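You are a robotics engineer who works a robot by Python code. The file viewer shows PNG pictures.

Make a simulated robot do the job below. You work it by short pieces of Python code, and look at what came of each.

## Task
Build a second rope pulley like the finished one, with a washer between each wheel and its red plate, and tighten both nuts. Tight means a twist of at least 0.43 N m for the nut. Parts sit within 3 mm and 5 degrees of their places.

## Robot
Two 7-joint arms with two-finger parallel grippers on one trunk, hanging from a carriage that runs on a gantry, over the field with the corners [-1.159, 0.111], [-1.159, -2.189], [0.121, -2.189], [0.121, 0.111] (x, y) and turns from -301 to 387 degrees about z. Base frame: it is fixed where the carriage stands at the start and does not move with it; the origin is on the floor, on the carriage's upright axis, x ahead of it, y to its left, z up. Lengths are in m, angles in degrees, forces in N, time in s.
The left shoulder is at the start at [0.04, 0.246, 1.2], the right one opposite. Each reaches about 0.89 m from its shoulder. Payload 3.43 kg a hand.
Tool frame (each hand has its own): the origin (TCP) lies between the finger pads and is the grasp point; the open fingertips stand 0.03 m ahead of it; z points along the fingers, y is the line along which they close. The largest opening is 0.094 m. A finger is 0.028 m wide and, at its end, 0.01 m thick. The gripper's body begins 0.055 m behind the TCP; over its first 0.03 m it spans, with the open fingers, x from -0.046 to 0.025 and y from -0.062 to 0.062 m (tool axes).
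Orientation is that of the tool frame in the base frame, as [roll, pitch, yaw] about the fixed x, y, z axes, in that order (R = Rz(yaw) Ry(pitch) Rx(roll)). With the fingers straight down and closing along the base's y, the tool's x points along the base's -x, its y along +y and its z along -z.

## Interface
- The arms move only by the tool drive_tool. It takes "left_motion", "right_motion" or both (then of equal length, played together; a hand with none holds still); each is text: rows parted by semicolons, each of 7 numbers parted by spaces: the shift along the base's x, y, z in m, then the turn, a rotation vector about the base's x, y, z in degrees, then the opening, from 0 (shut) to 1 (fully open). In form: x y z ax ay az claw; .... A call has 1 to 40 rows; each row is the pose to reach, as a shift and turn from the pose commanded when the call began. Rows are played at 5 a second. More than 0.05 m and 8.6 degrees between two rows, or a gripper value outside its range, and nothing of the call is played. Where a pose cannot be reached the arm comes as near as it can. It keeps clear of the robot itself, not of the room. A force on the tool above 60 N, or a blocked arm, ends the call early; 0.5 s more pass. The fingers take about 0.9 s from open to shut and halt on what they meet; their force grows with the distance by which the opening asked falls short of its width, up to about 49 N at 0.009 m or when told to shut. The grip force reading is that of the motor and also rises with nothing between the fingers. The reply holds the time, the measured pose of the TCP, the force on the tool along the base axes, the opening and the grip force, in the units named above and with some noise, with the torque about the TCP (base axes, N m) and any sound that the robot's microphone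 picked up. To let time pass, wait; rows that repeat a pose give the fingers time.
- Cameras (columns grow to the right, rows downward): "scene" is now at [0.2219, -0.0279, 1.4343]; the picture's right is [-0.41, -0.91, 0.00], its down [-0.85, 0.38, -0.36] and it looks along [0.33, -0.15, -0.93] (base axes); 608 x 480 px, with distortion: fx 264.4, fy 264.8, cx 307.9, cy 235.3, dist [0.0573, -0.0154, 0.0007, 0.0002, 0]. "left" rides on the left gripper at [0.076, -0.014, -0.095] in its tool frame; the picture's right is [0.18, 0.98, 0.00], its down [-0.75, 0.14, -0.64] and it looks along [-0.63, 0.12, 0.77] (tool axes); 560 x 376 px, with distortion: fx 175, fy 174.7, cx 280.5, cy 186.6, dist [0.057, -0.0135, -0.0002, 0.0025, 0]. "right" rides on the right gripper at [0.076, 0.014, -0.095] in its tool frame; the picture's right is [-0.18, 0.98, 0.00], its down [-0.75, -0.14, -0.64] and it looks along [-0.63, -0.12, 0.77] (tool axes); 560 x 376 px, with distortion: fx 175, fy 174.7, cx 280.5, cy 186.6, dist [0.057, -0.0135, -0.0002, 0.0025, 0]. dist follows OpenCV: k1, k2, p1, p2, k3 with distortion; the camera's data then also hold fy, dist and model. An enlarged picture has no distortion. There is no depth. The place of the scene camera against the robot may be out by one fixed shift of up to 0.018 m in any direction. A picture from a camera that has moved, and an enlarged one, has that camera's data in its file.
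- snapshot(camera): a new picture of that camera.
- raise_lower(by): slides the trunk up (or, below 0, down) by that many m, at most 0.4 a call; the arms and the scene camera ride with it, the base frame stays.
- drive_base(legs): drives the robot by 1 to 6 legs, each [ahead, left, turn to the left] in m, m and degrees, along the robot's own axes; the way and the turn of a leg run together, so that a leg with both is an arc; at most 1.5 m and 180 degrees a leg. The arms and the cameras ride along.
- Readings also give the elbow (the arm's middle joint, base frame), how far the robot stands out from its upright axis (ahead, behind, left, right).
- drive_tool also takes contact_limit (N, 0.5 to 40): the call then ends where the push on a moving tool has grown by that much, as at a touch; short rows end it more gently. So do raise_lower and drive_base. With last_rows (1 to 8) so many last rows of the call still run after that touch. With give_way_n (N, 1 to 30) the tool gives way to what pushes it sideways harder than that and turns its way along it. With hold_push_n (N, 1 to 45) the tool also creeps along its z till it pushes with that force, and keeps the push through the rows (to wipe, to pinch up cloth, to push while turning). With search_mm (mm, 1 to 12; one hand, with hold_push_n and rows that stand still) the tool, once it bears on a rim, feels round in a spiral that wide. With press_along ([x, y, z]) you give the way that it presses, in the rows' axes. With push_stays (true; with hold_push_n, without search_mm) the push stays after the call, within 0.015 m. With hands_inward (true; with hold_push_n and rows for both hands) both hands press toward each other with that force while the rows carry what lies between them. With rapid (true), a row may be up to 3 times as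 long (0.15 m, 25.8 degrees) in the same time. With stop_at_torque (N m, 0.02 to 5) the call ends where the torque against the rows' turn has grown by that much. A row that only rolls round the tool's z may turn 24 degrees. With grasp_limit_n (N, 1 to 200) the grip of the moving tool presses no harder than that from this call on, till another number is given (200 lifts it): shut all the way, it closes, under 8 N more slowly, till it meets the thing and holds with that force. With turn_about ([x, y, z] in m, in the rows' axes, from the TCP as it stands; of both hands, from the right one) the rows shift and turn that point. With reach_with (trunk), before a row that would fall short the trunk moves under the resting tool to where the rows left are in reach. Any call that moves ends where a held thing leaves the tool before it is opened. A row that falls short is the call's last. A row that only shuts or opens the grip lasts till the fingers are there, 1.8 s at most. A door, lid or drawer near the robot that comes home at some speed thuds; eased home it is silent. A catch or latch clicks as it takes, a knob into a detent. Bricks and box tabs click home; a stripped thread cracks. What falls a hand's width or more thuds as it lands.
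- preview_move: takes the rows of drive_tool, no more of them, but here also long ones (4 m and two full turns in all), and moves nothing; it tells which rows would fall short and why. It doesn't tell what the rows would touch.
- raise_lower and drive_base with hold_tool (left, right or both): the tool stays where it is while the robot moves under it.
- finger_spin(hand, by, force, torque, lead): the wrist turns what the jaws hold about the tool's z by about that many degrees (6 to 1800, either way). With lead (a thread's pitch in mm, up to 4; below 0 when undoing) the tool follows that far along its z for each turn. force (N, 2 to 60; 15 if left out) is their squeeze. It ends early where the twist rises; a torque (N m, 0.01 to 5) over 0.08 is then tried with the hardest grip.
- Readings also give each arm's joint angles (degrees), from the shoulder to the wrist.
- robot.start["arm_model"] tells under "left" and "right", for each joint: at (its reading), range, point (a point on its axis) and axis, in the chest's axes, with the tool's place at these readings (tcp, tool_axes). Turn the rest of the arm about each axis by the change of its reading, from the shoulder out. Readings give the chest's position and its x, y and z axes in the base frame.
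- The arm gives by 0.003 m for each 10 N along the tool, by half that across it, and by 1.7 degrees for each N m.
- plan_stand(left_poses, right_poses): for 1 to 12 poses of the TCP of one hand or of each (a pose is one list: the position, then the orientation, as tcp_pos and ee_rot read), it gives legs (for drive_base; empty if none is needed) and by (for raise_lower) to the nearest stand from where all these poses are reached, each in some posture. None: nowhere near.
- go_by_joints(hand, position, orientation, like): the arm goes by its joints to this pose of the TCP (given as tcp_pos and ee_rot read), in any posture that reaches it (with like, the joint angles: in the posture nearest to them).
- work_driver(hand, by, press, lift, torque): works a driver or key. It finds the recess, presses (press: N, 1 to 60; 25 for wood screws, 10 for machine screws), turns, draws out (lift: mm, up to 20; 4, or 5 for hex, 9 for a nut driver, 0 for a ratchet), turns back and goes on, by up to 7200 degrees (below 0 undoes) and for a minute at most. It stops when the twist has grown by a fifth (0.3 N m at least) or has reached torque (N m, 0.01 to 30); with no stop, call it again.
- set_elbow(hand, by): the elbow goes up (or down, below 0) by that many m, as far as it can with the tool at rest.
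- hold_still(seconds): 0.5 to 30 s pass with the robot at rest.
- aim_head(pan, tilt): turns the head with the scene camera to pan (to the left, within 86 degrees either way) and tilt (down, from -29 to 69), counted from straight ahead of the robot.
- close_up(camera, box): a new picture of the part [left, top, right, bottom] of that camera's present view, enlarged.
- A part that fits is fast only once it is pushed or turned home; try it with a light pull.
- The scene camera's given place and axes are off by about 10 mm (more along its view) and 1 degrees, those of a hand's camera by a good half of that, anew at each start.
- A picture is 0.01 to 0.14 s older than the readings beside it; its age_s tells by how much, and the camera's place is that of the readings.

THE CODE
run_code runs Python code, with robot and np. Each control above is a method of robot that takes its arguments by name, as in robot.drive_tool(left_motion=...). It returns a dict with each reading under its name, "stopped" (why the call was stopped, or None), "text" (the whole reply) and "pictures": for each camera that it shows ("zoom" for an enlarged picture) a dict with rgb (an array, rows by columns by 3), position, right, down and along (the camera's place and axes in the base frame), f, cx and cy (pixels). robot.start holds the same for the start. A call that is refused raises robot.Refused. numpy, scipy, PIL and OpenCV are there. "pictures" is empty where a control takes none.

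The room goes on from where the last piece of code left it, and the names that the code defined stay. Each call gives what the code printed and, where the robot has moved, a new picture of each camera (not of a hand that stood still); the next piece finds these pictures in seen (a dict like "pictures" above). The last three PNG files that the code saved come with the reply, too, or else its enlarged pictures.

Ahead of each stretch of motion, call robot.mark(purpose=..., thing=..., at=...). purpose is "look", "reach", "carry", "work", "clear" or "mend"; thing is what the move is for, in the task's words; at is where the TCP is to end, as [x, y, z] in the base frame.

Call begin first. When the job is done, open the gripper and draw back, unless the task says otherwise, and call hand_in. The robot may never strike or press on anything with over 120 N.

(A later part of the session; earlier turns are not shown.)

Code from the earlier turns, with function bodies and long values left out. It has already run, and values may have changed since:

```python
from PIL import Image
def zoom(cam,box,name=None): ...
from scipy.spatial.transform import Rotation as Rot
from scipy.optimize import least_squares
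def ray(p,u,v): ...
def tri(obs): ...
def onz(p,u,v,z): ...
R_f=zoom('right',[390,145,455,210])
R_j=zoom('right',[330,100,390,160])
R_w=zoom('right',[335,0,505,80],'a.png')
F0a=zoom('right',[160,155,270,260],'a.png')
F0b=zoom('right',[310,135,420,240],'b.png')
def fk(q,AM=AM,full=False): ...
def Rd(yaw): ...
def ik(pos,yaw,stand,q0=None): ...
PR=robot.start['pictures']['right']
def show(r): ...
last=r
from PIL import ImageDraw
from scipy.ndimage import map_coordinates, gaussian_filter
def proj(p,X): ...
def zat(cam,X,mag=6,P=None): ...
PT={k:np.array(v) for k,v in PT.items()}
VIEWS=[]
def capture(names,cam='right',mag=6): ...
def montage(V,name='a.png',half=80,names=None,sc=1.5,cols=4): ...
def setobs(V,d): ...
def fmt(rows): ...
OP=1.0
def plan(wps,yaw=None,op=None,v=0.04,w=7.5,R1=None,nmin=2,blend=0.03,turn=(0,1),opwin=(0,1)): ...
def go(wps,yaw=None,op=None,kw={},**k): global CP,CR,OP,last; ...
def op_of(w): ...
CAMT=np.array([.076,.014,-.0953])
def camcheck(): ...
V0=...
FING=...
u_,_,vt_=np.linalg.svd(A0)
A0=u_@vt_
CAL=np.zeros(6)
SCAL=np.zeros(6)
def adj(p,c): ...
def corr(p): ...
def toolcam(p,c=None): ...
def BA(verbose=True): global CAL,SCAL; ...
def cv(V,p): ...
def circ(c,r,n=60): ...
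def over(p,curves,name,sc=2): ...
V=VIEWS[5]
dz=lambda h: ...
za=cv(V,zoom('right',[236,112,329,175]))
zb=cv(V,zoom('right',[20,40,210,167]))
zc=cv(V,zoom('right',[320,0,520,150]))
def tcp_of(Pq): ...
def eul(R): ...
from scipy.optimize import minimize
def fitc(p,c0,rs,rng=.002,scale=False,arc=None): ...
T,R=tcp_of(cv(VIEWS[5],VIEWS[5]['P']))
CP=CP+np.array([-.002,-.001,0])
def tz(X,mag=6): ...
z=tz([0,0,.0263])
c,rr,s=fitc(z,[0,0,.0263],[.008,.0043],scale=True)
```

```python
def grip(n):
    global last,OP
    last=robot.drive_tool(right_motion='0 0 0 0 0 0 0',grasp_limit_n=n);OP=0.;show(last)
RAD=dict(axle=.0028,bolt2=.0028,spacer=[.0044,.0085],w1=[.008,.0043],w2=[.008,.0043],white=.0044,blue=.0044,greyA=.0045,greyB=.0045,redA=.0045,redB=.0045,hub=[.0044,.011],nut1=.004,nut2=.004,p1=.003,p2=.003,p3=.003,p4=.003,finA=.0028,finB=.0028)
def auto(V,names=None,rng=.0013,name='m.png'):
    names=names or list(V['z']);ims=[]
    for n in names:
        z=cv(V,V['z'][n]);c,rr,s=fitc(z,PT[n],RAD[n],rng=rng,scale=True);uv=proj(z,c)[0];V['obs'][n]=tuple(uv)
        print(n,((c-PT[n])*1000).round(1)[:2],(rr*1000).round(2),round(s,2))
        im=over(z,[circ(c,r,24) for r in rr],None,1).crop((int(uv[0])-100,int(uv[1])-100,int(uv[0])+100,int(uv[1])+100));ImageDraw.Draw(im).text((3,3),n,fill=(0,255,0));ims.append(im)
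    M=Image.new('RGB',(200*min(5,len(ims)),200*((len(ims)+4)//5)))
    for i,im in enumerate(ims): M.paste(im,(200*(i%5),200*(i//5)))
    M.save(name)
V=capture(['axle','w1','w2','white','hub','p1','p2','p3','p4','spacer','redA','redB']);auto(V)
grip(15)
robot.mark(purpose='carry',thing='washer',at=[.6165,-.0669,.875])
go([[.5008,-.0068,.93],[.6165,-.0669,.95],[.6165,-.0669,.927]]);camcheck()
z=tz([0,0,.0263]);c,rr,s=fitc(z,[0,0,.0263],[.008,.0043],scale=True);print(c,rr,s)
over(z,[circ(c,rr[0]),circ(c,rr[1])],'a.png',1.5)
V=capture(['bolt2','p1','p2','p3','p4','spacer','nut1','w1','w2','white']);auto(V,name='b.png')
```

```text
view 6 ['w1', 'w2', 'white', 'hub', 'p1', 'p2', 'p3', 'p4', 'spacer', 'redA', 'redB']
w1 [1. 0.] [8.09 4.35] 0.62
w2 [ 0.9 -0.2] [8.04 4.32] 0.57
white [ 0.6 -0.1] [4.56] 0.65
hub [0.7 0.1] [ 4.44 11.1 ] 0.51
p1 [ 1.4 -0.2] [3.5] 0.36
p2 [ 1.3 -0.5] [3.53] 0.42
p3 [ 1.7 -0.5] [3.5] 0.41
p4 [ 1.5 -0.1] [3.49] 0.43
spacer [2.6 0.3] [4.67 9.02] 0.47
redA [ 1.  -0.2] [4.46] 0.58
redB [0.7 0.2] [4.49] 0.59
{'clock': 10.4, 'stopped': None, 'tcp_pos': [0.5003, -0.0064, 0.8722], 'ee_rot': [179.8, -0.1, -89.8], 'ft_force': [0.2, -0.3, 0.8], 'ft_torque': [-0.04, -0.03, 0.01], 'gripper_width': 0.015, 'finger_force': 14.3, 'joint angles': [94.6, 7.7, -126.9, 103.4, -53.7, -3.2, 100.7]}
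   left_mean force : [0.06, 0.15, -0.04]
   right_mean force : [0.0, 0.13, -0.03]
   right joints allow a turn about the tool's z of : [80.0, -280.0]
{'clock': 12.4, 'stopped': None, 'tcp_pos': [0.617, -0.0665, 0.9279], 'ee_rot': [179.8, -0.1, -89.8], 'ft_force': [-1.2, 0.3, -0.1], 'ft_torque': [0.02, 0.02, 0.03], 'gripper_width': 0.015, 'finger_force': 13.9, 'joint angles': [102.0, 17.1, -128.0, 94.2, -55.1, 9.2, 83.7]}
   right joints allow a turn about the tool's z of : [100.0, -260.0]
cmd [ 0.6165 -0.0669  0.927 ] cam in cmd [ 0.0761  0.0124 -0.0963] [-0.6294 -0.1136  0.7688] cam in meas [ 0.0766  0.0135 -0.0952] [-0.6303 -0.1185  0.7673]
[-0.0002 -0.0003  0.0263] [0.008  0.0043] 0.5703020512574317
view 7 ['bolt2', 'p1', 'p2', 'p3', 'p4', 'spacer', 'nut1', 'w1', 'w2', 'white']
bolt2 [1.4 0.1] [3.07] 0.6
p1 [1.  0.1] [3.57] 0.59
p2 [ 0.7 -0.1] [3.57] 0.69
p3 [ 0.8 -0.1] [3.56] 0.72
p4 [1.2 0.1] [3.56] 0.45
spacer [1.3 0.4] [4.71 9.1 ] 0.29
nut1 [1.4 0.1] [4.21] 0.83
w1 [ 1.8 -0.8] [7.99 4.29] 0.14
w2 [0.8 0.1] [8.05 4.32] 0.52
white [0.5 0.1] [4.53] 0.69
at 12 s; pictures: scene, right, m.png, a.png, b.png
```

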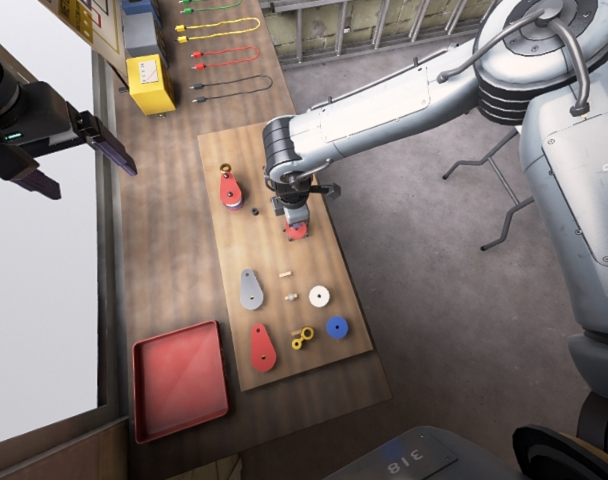

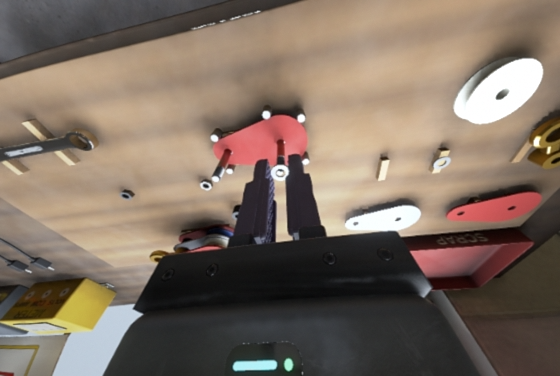

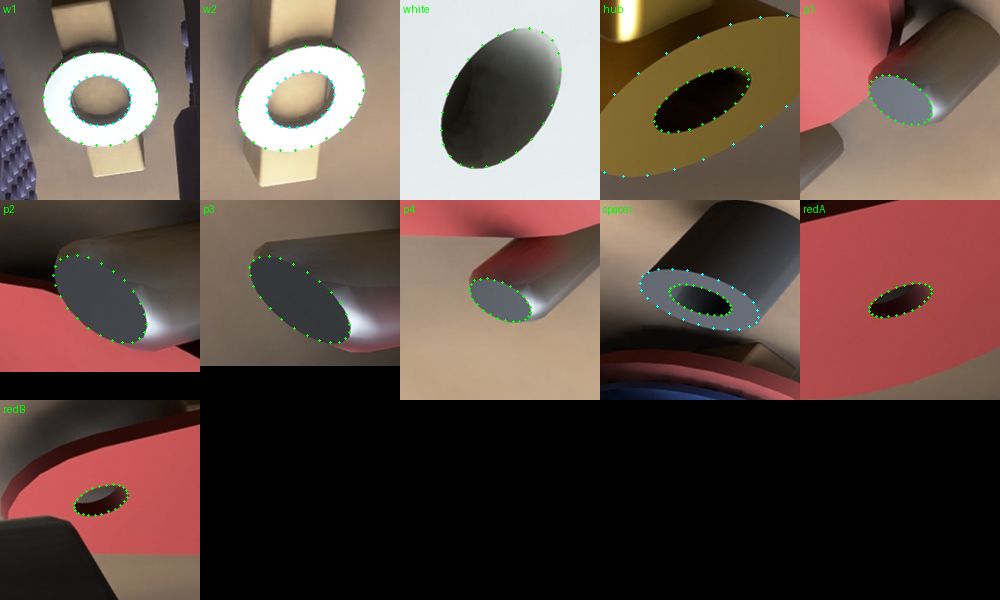

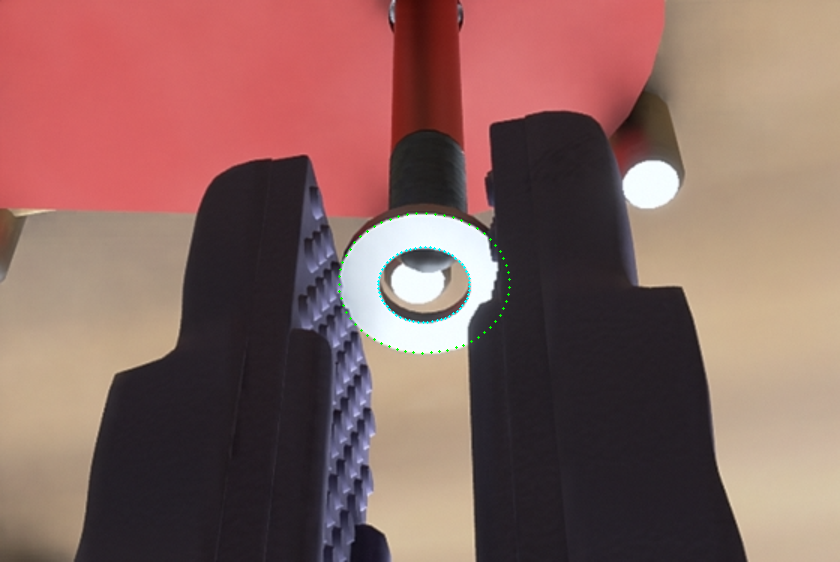

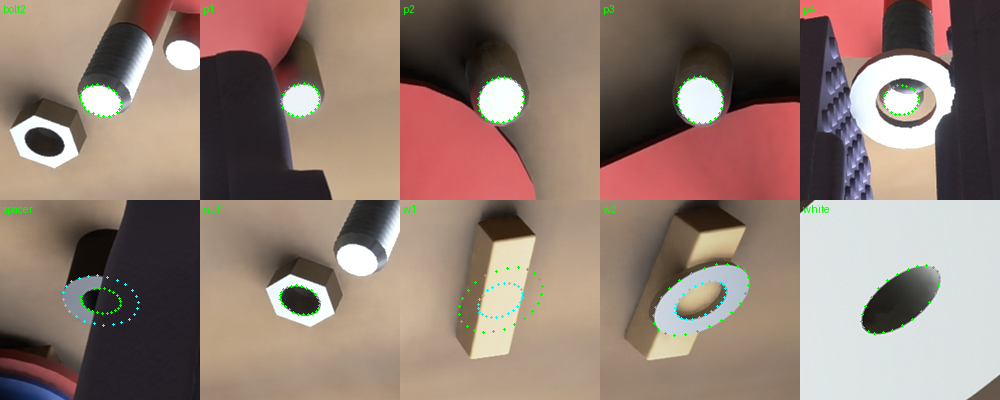

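```python
for n in('w1','spacer','p4'): VIEWS[7]['obs'].pop(n)
for n in('p1','p2','p3','p4'): RAD[n]=.0035
RAD.update(axle=.003,bolt2=.003,finA=.003,finB=.003,spacer=[.0045,.009],hub=[.0045,.011],white=.0045,blue=.0045,nut1=.0042,nut2=.0042)
BA()
for i in (5,6,7):
    V=VIEWS[i];T,R=tcp_of(cv(V,V['P']));print(T,eul(R),V['cmd'][0],V['r']['right_tcp_pos'])
print('axle in tool',R.T@(PT['axle']-T),'washer',c,'world err',PT['axle']-(T+R@c))
over(z,[circ(R.T@(PT['axle']-T),.003),circ(R.T@(PT['axle']-dz(.0503)-T),.0045),circ(R.T@(PT['axle']-dz(.017)-T),.004)],'a.png',1.5)
```

```text
right [-0.1  0.1  0.3] [-0.07 -0.05 -0.03] {}
scene [-0. -0.  0.] [-0.01  0.01 -0.01] {}
right [-0.1 -0.5 -0.3] [ 0.07  0.03 -0.03] {}
right [-0.2 -0.1 -0.3] [ 0.01 -0.04  0.07] {}
right [-0.9  1.  -0.1] [-0.05 -0.11 -0.04] {}
right [0.2 0.  0.2] [0.01 0.06 0.  ] {}
right [ 0.3 -0.2  0.3] [ 0.01  0.05 -0.03] {}
fing [[0.1, -0.7], [-0.2, -0.1], [0.6, 0.3], [0.5, -0.4], [-0.3, 0.2], [-0.4, 0.5]] 0.013394166972045124 0.0006849573785703125
CAL [ 0.273  -6.9327 -4.6101] [ 0.0706 -0.0874  0.1572] S [-4.458  -6.4639  6.4455] [-0.9897  0.4887 -0.9803]
axle [ 0.6169 -0.067   0.8948]
bolt2 [ 0.6771 -0.0669  0.8948]
spacer [0.6991 0.0323 0.8515]
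w1 [ 0.5014 -0.007   0.8454]
w2 [ 0.4413 -0.0071  0.8456]
white [ 0.4233 -0.0763  0.8502]
blue [ 0.3409 -0.0975  0.8498]
greyA [0.4664 0.088  0.8463]
greyB [0.5265 0.0883 0.8457]
redA [0.3259 0.0882 0.8467]
redB [0.3859 0.0883 0.8466]
hub [0.332  0.0069 0.8516]
nut1 [ 0.7252 -0.0239  0.8423]
nut2 [ 0.8372 -0.0267  0.8425]
p1 [ 0.5926 -0.0428  0.8519]
p2 [ 0.5927 -0.0914  0.8521]
p3 [ 0.6244 -0.1006  0.852 ]
p4 [ 0.6242 -0.0336  0.8521]
finA [0.7471 0.0832 0.8943]
finB [0.8068 0.0828 0.8946]
[ 0.5035 -0.009   0.9251] [179.86  -0.08 -89.85] [ 0.505 -0.008  0.925] [0.5031, -0.0094, 0.9252]
[ 0.501  -0.0066  0.8719] [179.84  -0.16 -89.84] [ 0.5008 -0.0068  0.8716] [0.5004, -0.0061, 0.8724]
[ 0.6172 -0.067   0.9275] [179.78  -0.12 -89.81] [ 0.6165 -0.0669  0.927 ] [0.617, -0.0665, 0.9279]
axle in tool [-0.0001  0.0002  0.0327] washer [-0.0002 -0.0003  0.0263] world err [-0.0005 -0.0001 -0.0064]
at 12 s; pictures: a.png
```

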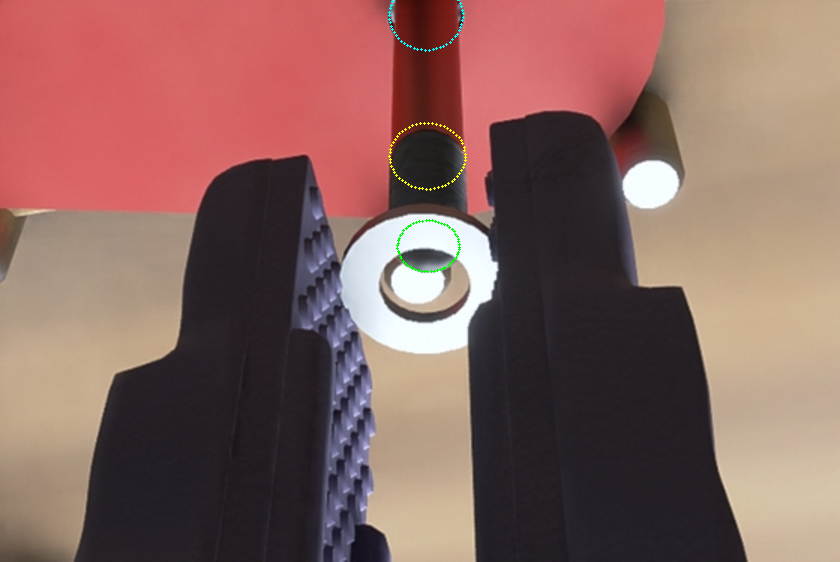

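```python
CP=T.copy()
tx=CP[:2]+[-.0005,-.0001]
go([[*tx,.924],[*tx,.8756]],v=.005,kw=dict(contact_limit=4),blend=.002)
z=tz([0,0,.0263],4);c,rr,s=fitc(z,[0,0,.0263],[.008,.0043],scale=True);print(c,rr,s)
over(z,[circ(c,rr[0]),circ(c,rr[1])],'a.png',1.5)
```

```text
{'clock': 16.1, 'stopped': "stopped in row 15 (right hand): the force on the tool changed by as much as was asked; the commanded pose now lies on the row's line, as far along as the tool got", 'tcp_pos': [0.6175, -0.0659, 0.8774], 'ee_rot': [179.8, -0.1, -89.8], 'ft_force': [-0.3, 0.3, -0.1], 'ft_torque': [0.0, -0.01, 0.04], 'gripper_width': 0.015, 'finger_force': 13.4, 'joint angles': [94.2, 16.1, -127.2, 88.4, -54.2, 5.1, 80.2]}
   right joints allow a turn about the tool's z of : [100.0, -260.0]
   stopped in row 15 (right hand) : the force on the tool changed by as much as was asked; the commanded pose now lies on the row's line, as far along as the tool got
[ 0.0001 -0.0004  0.0263] [0.008  0.0043] 0.4009507625166537
at 16 s; pictures: scene, right, a.png
```

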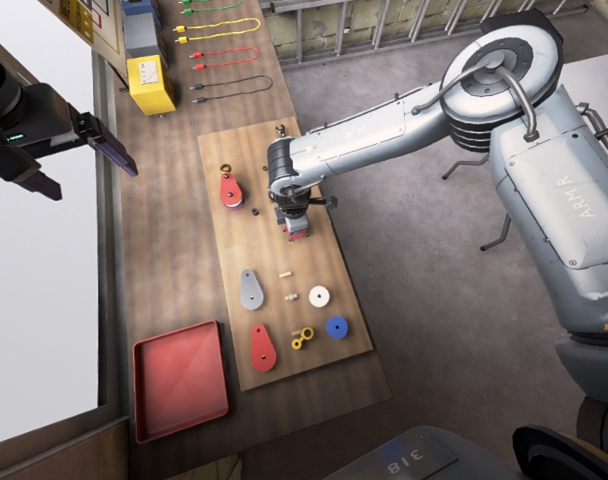

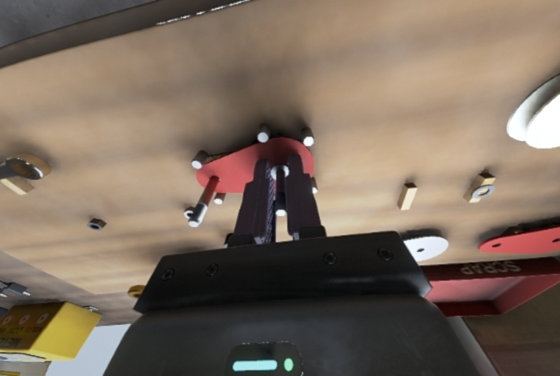

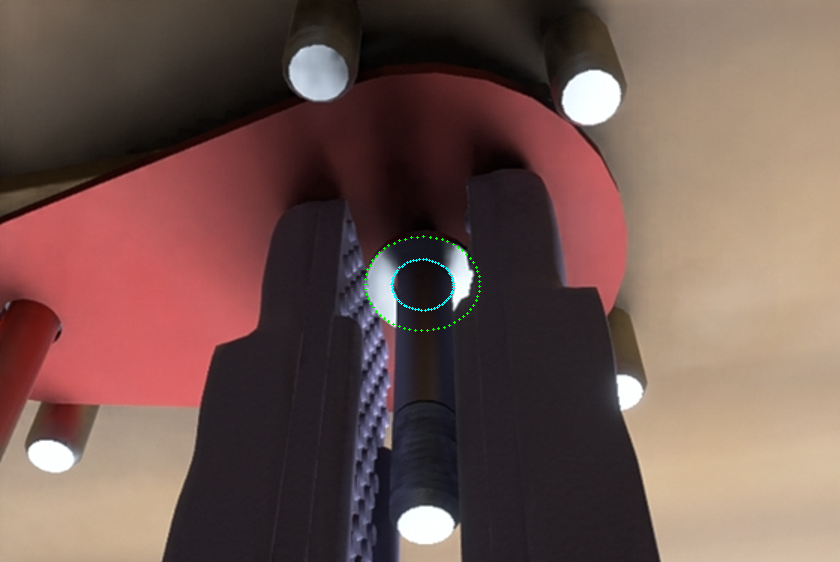

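```python
def locate(names,name='m.png',rng=.0018,minscore=.3):
    V=capture(names);auto(V,rng=rng,name=name);ns=list(V['obs'])
    def f(d):
        Pq=adj(V['P'],CAL+d);e=[]
        for n in ns:
            uv=V['obs'][n];z=V['z'][n];D=PT[n]-Pq['position'];zz=D@Pq['along']
            e.append(np.array([D@Pq['right']/zz-(uv[0]-z['cx'])/z['f'],D@Pq['down']/zz-(uv[1]-z['cy'])/z['f']])*(zz/np.linalg.norm(D))/.0008)
        return np.concatenate(e+[d/np.r_[[.0007]*3,[.0012]*3]])
    s=least_squares(f,np.zeros(6),x_scale=.001,loss='soft_l1',f_scale=1.5);V['d']=s.x
    T,R=tcp_of(cv(V,V['P']));print('res',dict(zip(ns,np.linalg.norm(s.fun[:-6].reshape(-1,2),axis=1).round(1).tolist())),'TCP',T,eul(R),'CP',CP)
    return T,R,V
def release(w):
    global last,OP
    OP=op_of(w);last=robot.drive_tool(right_motion=f'0 0 0 0 0 0 {OP}');show(last)
robot.mark(purpose='clear',thing='washer',at=[.617,-.067,.94])
release(.028)
CP=np.array([.6169,-.0667,.8774])
robot.mark(purpose='reach',thing='blue wheel',at=[.3409,-.0975,.868])
go([[.6169,-.0667,.955],[.40,-.09,.935],[.3409,-.0975,.90]],op=op_of(.064),opwin=(.25,.9),blend=.022)
T,R,V=locate(['blue','white','hub','w2','redA','redB','greyA','greyB'])
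z=zat('scene',PT['axle']-dz(.04));Image.fromarray(z['rgb']).save('a.png')
```

```text
{'clock': 16.8, 'stopped': None, 'tcp_pos': [0.6175, -0.0659, 0.8774], 'ee_rot': [179.9, -0.1, -89.8], 'ft_force': [0.1, 0.1, -0.1], 'ft_torque': [0.01, 0.0, 0.01], 'gripper_width': 0.0282, 'finger_force': 0.0, 'joint angles': [94.2, 16.1, -127.2, 88.4, -54.2, 5.1, 80.2]}
   left_mean force : [0.17, 0.05, 0.06]
   right_mean force : [-0.13, -0.12, 0.1]
   right joints allow a turn about the tool's z of : [100.0, -260.0]
{'clock': 19.9, 'stopped': None, 'tcp_pos': [0.3425, -0.0989, 0.8998], 'ee_rot': [-179.8, -0.1, -89.8], 'ft_force': [-0.3, 0.6, -0.4], 'ft_torque': [-0.01, -0.04, 0.02], 'gripper_width': 0.0638, 'finger_force': 0.1, 'joint angles': [91.4, 14.9, -126.4, 137.2, -62.8, -24.6, 123.6]}
   right joints allow a turn about the tool's z of : [50.0, -300.0]
view 8 ['blue', 'white', 'hub', 'w2', 'redA', 'redB', 'greyA', 'greyB']
blue [1.1 1.9] [4.51] 0.78
white [1.4 1.6] [4.43] 0.63
hub [0.8 2.5] [ 4.58 11.19] 0.73
w2 [0.5 0.1] [7.8  4.19] 0.09
redA [0.8 1.6] [4.12] 0.08
redB [ 3.1 -0.6] [4.34] 0.08
greyA [-0.8 -2.2] [4.38] 0.09
greyB [-1.7  0.9] [4.41] 0.08
res {'blue': 1.1, 'white': 1.9, 'hub': 3.0, 'w2': 4.2, 'redA': 1.0, 'redB': 10.4, 'greyA': 5.5, 'greyB': 6.7} TCP [ 0.3409 -0.0993  0.9   ] [-179.71    0.26  -89.98] CP [ 0.3409 -0.0975  0.9   ]
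at 20 s; pictures: scene, right, m.png, a.png
```

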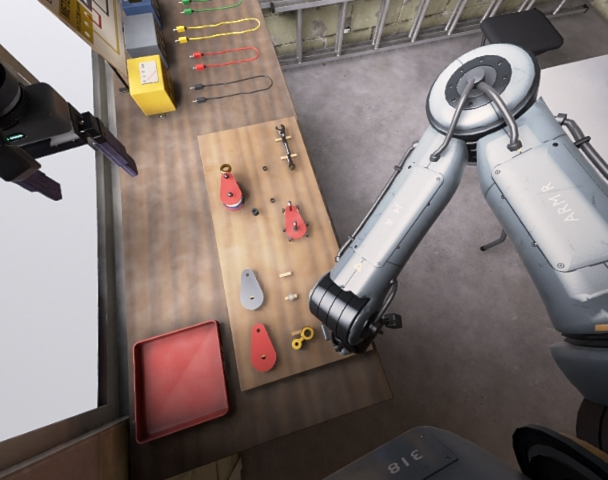

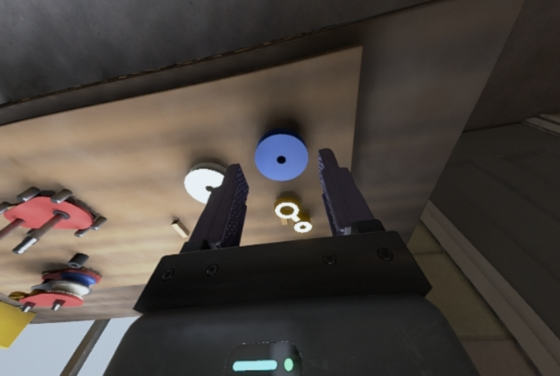

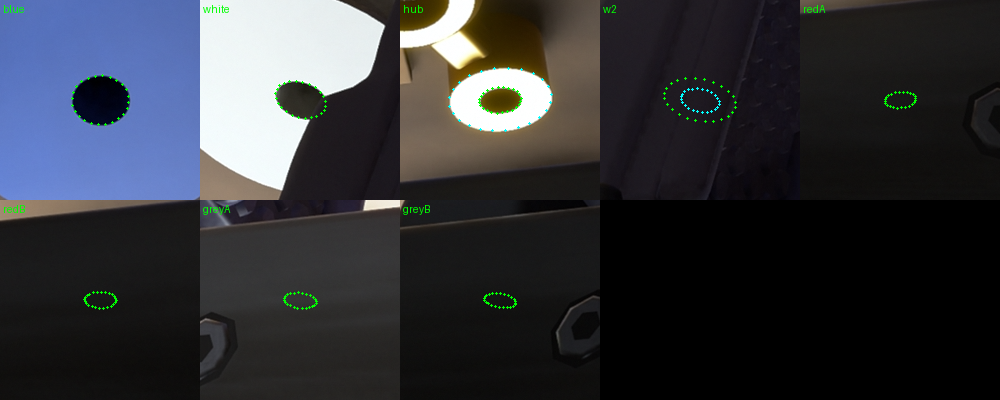

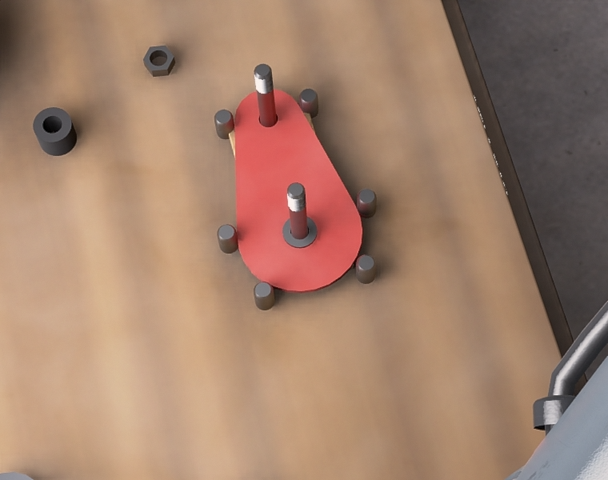

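```python
def auto(V,names=None,rng=.0013,name='m.png',minscore=.32):
    names=names or list(V['z']);ims=[]
    for n in names:
        z=cv(V,V['z'][n]);c,rr,s=fitc(z,PT[n],RAD[n],rng=rng,scale=True);uv=proj(z,c)[0]
        ok=s>minscore and abs(rr[0]/np.atleast_1d(RAD[n])[0]-1)<.08
        if ok: V['obs'][n]=tuple(uv)
        print(n,((c-PT[n])*1000).round(1)[:2],(rr*1000).round(2),round(s,2),'' if ok else 'DROP',end=' | ')
        im=over(z,[circ(c,r,24) for r in rr],None,1).crop((int(uv[0])-100,int(uv[1])-100,int(uv[0])+100,int(uv[1])+100));ImageDraw.Draw(im).text((3,3),n,fill=(0,255,0) if ok else (255,0,0));ims.append(im)
    print()
    M=Image.new('RGB',(200*min(5,len(ims)),200*((len(ims)+4)//5)))
    for i,im in enumerate(ims): M.paste(im,(200*(i%5),200*(i//5)))
    M.save(name)
def held(c0,rs,mag=6,name='a.png',rng=.002):
    z=tz(c0,mag);c,rr,s=fitc(z,c0,rs,scale=True,rng=rng);print('held',c*1000,rr*1000,round(s,2))
    over(z,[circ(c,r) for r in rr],name,1.5);return c,z
VIEWS.pop()
T,R,V=locate(['blue','white','hub','axle','bolt2','p1','p2'])
b=onz(cv(V,V['z']['blue']),*V['obs']['blue'],.850);print('blue',b);CP=T.copy()
go([[b[0],b[1],.888],[b[0],b[1],.8675]],v=.02)
c,z=held([0,0,.0175],[.0045,.025],4)
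```

```text
view 8 ['blue', 'white', 'hub', 'axle', 'p1', 'p2']
blue [1.1 1.9] [4.51] 0.77  | white [1.4 1.6] [4.43] 0.62  | hub [0.8 2.5] [ 4.58 11.19] 0.73  | axle [-0.   1.5] [3.12] 0.36  | p1 [-2.5 -2.1] [3.5] 0.31 DROP | p2 [2.7 1.6] [3.47] 0.45  | 
res {'blue': 1.1, 'white': 1.1, 'hub': 1.1, 'axle': 5.9, 'p2': 3.3} TCP [ 0.341  -0.099   0.8997] [-179.77    0.06  -89.97] CP [ 0.3409 -0.0975  0.9   ]
blue [ 0.3409 -0.0975  0.85  ]
{'clock': 20.6, 'stopped': None, 'tcp_pos': [0.3409, -0.0964, 0.8684], 'ee_rot': [-180.0, 0.0, -89.9], 'ft_force': [-0.4, 1.6, 2.0], 'ft_torque': [0.0, 0.09, 0.02], 'gripper_width': 0.0638, 'finger_force': 0.2, 'joint angles': [87.4, 14.3, -129.6, 132.5, -59.6, -27.9, 119.1]}
   right joints allow a turn about the tool's z of : [50.0, -290.0]
held [-0.0703  0.3708 17.5   ] [ 4.5052 25.0288] 0.67
at 21 s; pictures: scene, right, m.png, a.png
```

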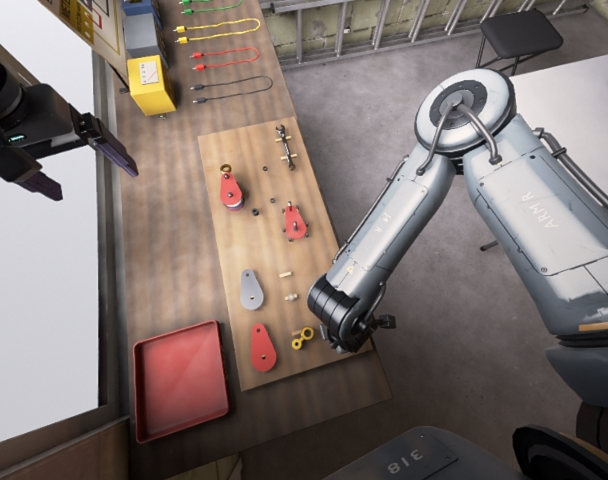

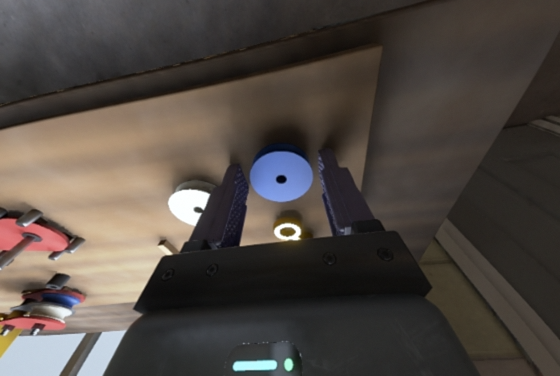

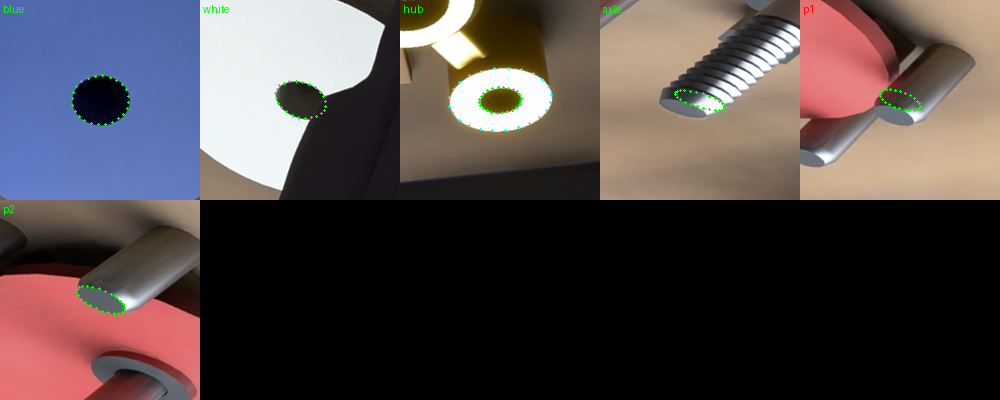

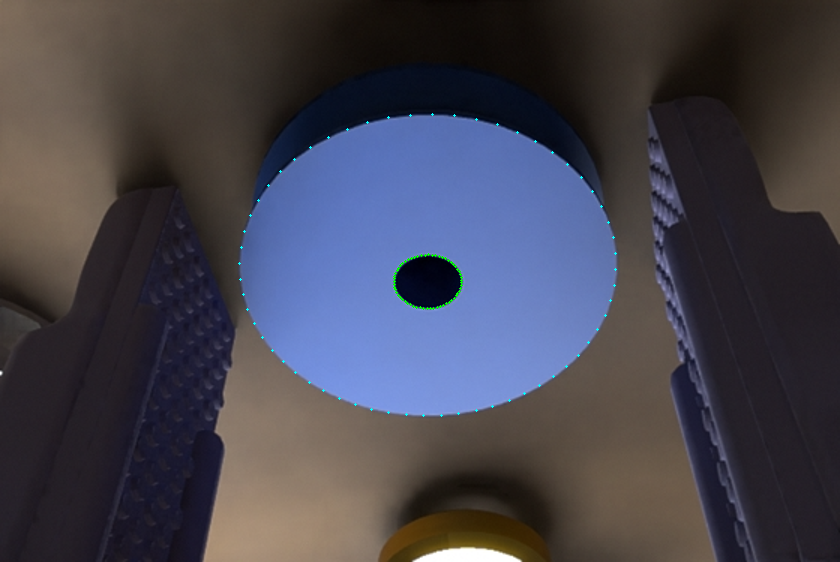

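```python
grip(20)
robot.mark(purpose='carry',thing='blue wheel',at=[.6169,-.067,.878])
go([[CP[0],CP[1],.92],[.6169,-.0675,.955],[.6169,-.0675,.9305]])
c,z=held([0,0,.0175],[.0045,.025],4)
T,R,V=locate(['bolt2','p1','p2','p3','nut1','w2','white','nut2'])
print('world err',PT['axle']-(T+R@(c+dz(.014))))
over(z,[circ(c,.025),circ(R.T@(PT['axle']-T),.003),circ(R.T@(PT['axle']-dz(.0487)-T),.008),circ(c+dz(.014),.025)],'a.png',1.5)
```

```text
{'clock': 22.2, 'stopped': None, 'tcp_pos': [0.341, -0.0965, 0.8685], 'ee_rot': [-179.9, 0.0, -90.0], 'ft_force': [-0.3, 0.4, 2.4], 'ft_torque': [-0.02, -0.06, -0.04], 'gripper_width': 0.0497, 'finger_force': 18.7, 'joint angles': [87.4, 14.3, -129.6, 132.5, -59.7, -28.0, 119.2]}
   left_mean force : [0.0, -0.38, -0.21]
   right_mean force : [-0.3, 0.17, 0.95]
   right joints allow a turn about the tool's z of : [50.0, -290.0]
{'clock': 25.1, 'stopped': None, 'tcp_pos': [0.6166, -0.0657, 0.9307], 'ee_rot': [-179.9, 0.0, -89.9], 'ft_force': [0.1, 0.4, -0.3], 'ft_torque': [0.02, 0.01, -0.01], 'gripper_width': 0.0497, 'finger_force': 19.1, 'joint angles': [99.7, 18.7, -124.0, 93.8, -58.7, 7.1, 82.1]}
   right joints allow a turn about the tool's z of : [100.0, -260.0]
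held [-0.1025 -0.1857 17.5   ] [ 4.4961 24.9782] 0.64
view 9 ['bolt2', 'p1', 'p2', 'p3', 'nut1', 'w2', 'white', 'nut2']
bolt2 [ 1.  -1.4] [3.03] 0.62  | p1 [-1.1 -1.7] [2.83] 0.38 DROP | p2 [-0.2 -1.5] [3.54] 0.7  | p3 [-0.2 -1.5] [3.53] 0.71  | nut1 [-0.2 -1.4] [4.19] 0.82  | w2 [ 0.2 -1.7] [8.02 4.31] 0.52  | white [ 0.4 -1.6] [4.5] 0.69  | nut2 [ 0.2 -1.4] [4.23] 0.69  | 
res {'bolt2': 7.4, 'p2': 1.0, 'p3': 1.1, 'nut1': 1.0, 'w2': 0.4, 'white': 0.8, 'nut2': 0.3} TCP [ 0.6169 -0.0662  0.9307] [-179.95    0.05  -89.92] CP [ 0.6169 -0.0675  0.9305]
world err [-0.0002 -0.001  -0.0043]
at 25 s; pictures: scene, right, m.png, a.png
```

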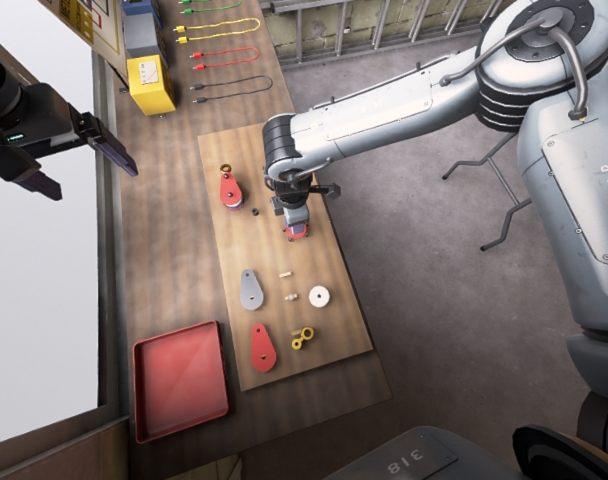

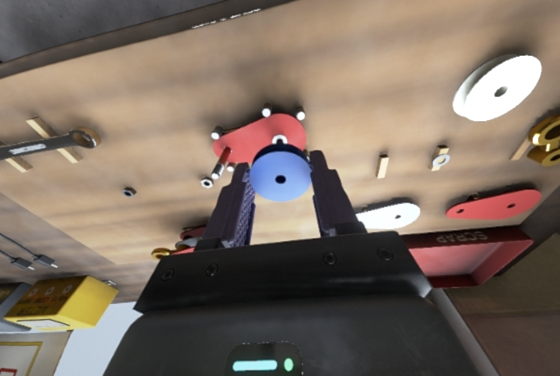

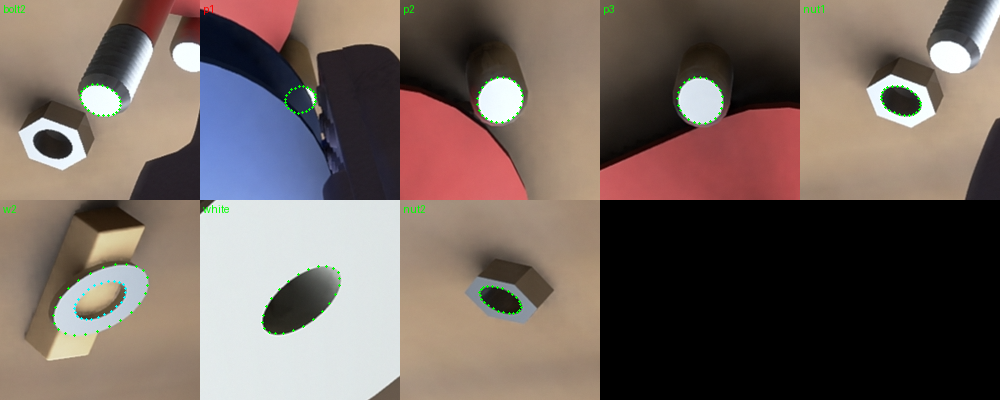

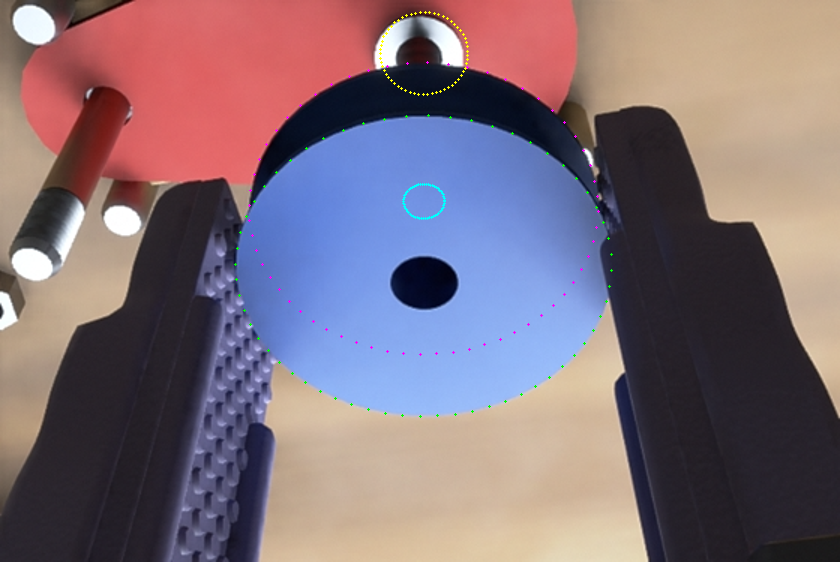

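```python
b2=onz(cv(V,V['z']['bolt2']),*V['obs']['bolt2'],.8948);print(b2-PT['bolt2'])
PT['axle']=PT['axle']+[.0009,0,0];PT['bolt2']=b2
def lower(err,zend,lim=10,v=.006):
    tx=CP[:2]+np.array(err)[:2]
    r=go([[*tx,CP[2]-.003],[*tx,zend]],v=v,kw=dict(contact_limit=lim),blend=.002)
    CP[:2]=tx
    return r
CP=T.copy()
lower(PT['axle']-(T+R@(c+dz(.014))),.8778)
c,z=held([0,0,.0175],[.0045,.025],3)
```

```text
[0.0011 0.     0.    ]
{'clock': 28.1, 'stopped': None, 'tcp_pos': [0.617, -0.0682, 0.8794], 'ee_rot': [-180.0, 0.0, -89.9], 'ft_force': [0.2, 0.7, 0.0], 'ft_torque': [0.02, 0.01, 0.0], 'gripper_width': 0.0497, 'finger_force': 18.2, 'joint angles': [94.1, 16.7, -126.7, 88.9, -54.5, 4.5, 80.2]}
   right joints allow a turn about the tool's z of : [100.0, -260.0]
held [-0.0635 -0.1609 17.5   ] [ 4.506  25.0333] 0.47
at 28 s; pictures: scene, right, a.png
```

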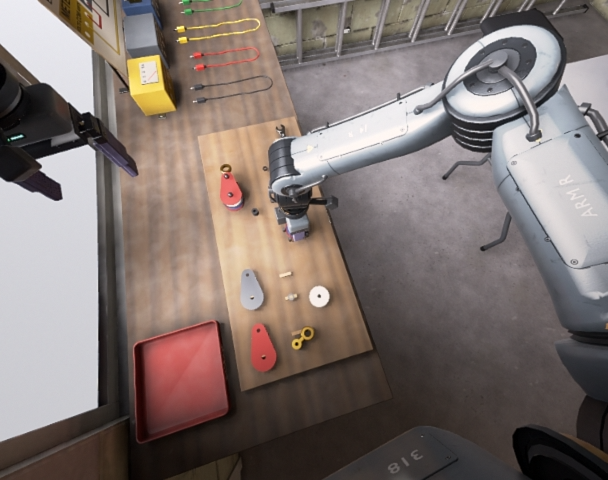

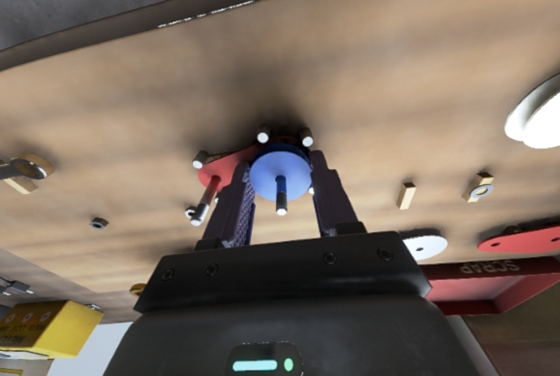

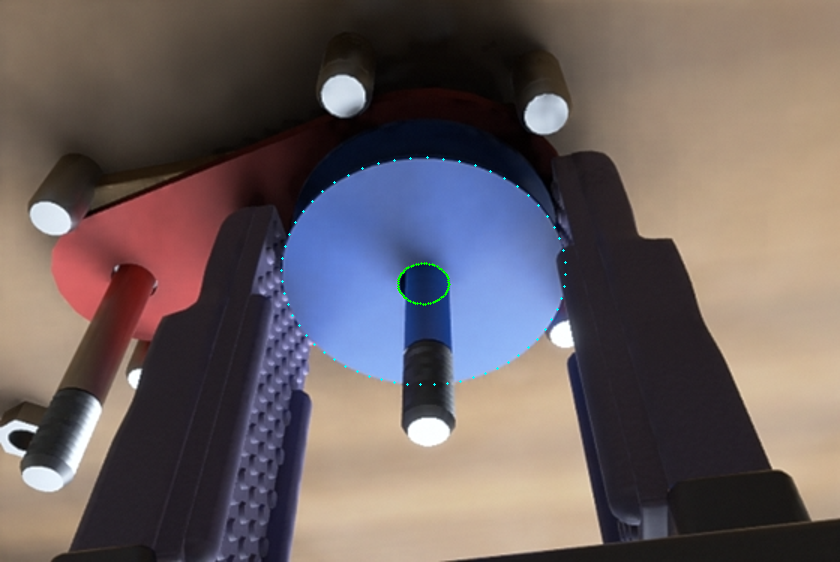

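```python
robot.mark(purpose='clear',thing='blue wheel',at=[.617,-.067,.94])
release(.059)
robot.mark(purpose='reach',thing='spacer',at=[.6991,.0323,.870])
go([[CP[0],CP[1],.955],[.6991,.0323,.955],[.6991,.0323,.905]],yaw=-110,op=op_of(.030),opwin=(.3,.7),turn=(.25,.8),blend=.022)
T,R,V=locate(['spacer','nut1','nut2','finA','p4','p1','greyB'])
z=zat('scene',PT['axle']-dz(.04));Image.fromarray(z['rgb']).save('a.png')
```

```text
{'clock': 28.8, 'stopped': None, 'tcp_pos': [0.6168, -0.0684, 0.8794], 'ee_rot': [-180.0, 0.0, -89.9], 'ft_force': [-0.6, 0.5, 0.1], 'ft_torque': [0.01, -0.01, 0.01], 'gripper_width': 0.0583, 'finger_force': 0.1, 'joint angles': [94.0, 16.7, -126.7, 89.0, -54.5, 4.5, 80.2]}
   left_mean force : [0.3, 0.14, -0.08]
   right_mean force : [0.12, 0.21, 0.09]
   right joints allow a turn about the tool's z of : [100.0, -260.0]
{'clock': 31.2, 'stopped': None, 'tcp_pos': [0.6986, 0.0342, 0.9048], 'ee_rot': [180.0, -0.1, -109.9], 'ft_force': [-0.8, 0.4, -0.5], 'ft_torque': [-0.01, -0.02, 0.0], 'gripper_width': 0.0303, 'finger_force': 0.0, 'joint angles': [89.3, -4.2, -123.5, 51.3, -62.4, 19.6, 88.3]}
   right joints allow a turn about the tool's z of : [100.0, -280.0]
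view 10 ['spacer', 'nut1', 'nut2', 'finA', 'greyB']
spacer [-1.4 -1.1] [4.49 8.97] 0.57  | nut1 [-1.5 -0.9] [4.27] 0.61  | nut2 [-1.7 -0.8] [4.27] 0.42  | finA [-1.7 -0.5] [2.81] 0.42  | greyB [-0.8 -1.3] [4.5] 0.78  | 
res {'spacer': 0.9, 'nut1': 0.6, 'nut2': 0.5, 'finA': 3.3, 'greyB': 0.6} TCP [0.6997 0.0333 0.9037] [ 179.94   -0.14 -109.94] CP [0.6991 0.0323 0.905 ]
at 31 s; pictures: scene, right, m.png, a.png
```

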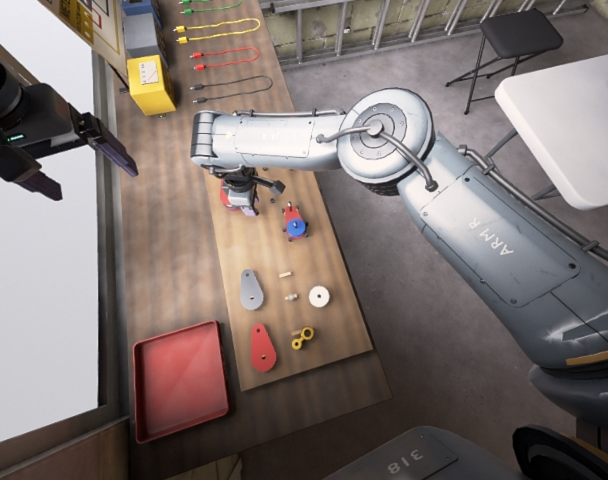

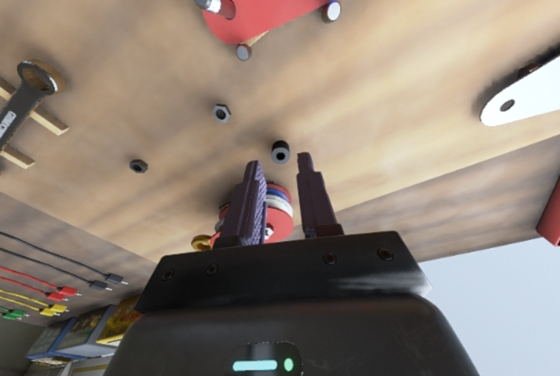

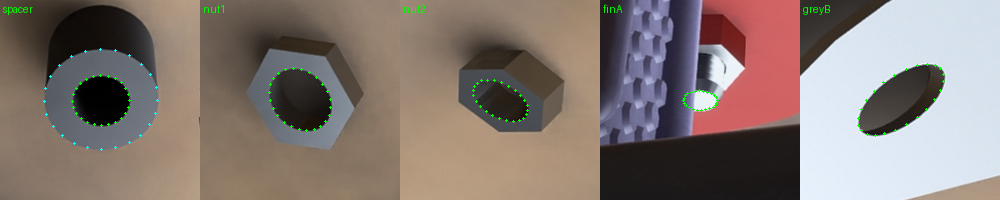

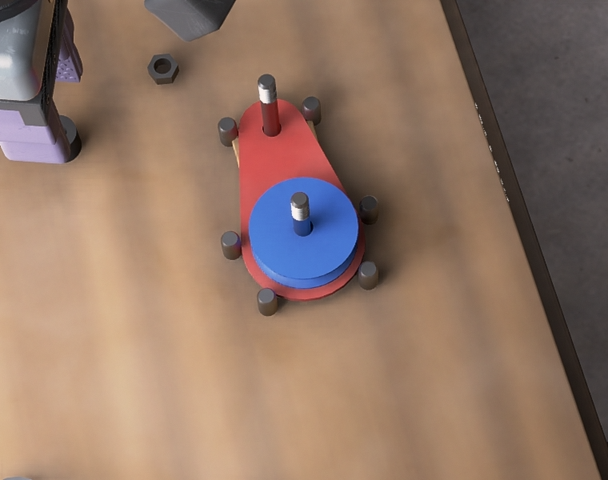

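```python
b=onz(cv(V,V['z']['spacer']),*V['obs']['spacer'],.8515);print(b);CP=T.copy()
go([[b[0],b[1],.888],[b[0],b[1],.8715]],v=.02)
c,z=held([0,0,.020],[.0045,.009],6,'b.png')
assert np.abs(c[:2]).max()<.002
grip(20)
robot.mark(purpose='carry',thing='spacer',at=[.678,-.067,.88])
go([[CP[0],CP[1],.955],[.678,-.067,.955],[.678,-.067,.935]],yaw=-90,turn=(.25,.85),blend=.025)
c,z=held([0,0,.020],[.0045,.009],4)
PT['p5']=np.array([.682,-.0873,.852]);RAD['p5']=.0035
T,R,V=locate(['axle','p2','p3','nut1','w2','white','nut2'])
print('world err',PT['bolt2']-(T+R@(c+dz(.0156))))
over(z,[circ(c,.009),circ(R.T@(PT['bolt2']-T),.003),circ(R.T@(PT['bolt2']-dz(.0503)-T),.0045),circ(c+dz(.0156),.009)],'a.png',1.5)
print(onz(cv(V,V['z']['axle']),*V['obs']['axle'],.8948))
```

```text
[0.6991 0.0322 0.8515]
{'clock': 31.9, 'stopped': None, 'tcp_pos': [0.6991, 0.0322, 0.8718], 'ee_rot': [180.0, -0.1, -109.9], 'ft_force': [0.0, 1.0, 0.0], 'ft_torque': [0.0, 0.03, -0.01], 'gripper_width': 0.0303, 'finger_force': 0.0, 'joint angles': [85.3, -6.0, -125.3, 46.3, -60.4, 19.6, 86.7]}
   right joints allow a turn about the tool's z of : [110.0, -280.0]
held [-0.5732 -0.1699 20.    ] [4.5503 9.1006] 0.57
{'clock': 33.0, 'stopped': None, 'tcp_pos': [0.6995, 0.0321, 0.8732], 'ee_rot': [180.0, -0.1, -109.9], 'ft_force': [-0.2, 0.0, 0.5], 'ft_torque': [-0.02, 0.0, -0.01], 'gripper_width': 0.0173, 'finger_force': 12.8, 'joint angles': [85.4, -5.9, -125.2, 46.5, -60.5, 19.5, 86.7]}
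   left_mean force : [-0.09, 0.04, 0.19]
   right_mean force : [0.03, 0.07, -0.17]
   right joints allow a turn about the tool's z of : [110.0, -280.0]
{'clock': 35.0, 'stopped': None, 'tcp_pos': [0.6778, -0.0657, 0.9355], 'ee_rot': [179.8, -0.1, -90.0], 'ft_force': [-0.5, 0.5, 0.7], 'ft_torque': [0.01, 0.0, 0.0], 'gripper_width': 0.0168, 'finger_force': 18.4, 'joint angles': [99.6, 14.1, -126.9, 79.2, -57.6, 15.4, 74.4]}
   right joints allow a turn about the tool's z of : [110.0, -260.0]
held [-0.1059 -0.2192 20.    ] [4.4844 8.9687] 0.56
view 11 ['axle', 'p2', 'p3', 'nut1', 'w2', 'nut2']
axle [-2.   1.5] [3.05] 0.59  | p2 [-1.4  0.8] [3.53] 0.67  | p3 [-1.3  0.8] [3.57] 0.77  | nut1 [-0.7  0.8] [4.04] 0.45  | w2 [-1.8  1.3] [8.04 4.32] 0.44  | nut2 [-0.5  0.6] [4.21] 0.8  | 
res {'axle': 5.1, 'p2': 0.7, 'p3': 0.1, 'nut1': 0.9, 'w2': 0.5, 'nut2': 0.8} TCP [ 0.679  -0.0661  0.9351] [179.87   0.01 -89.99] CP [ 0.678 -0.067  0.935]
world err [-0.0009 -0.0009 -0.0047]
[ 0.6171 -0.0666  0.8948]
at 35 s; pictures: scene, right, b.png, m.png, a.png
```

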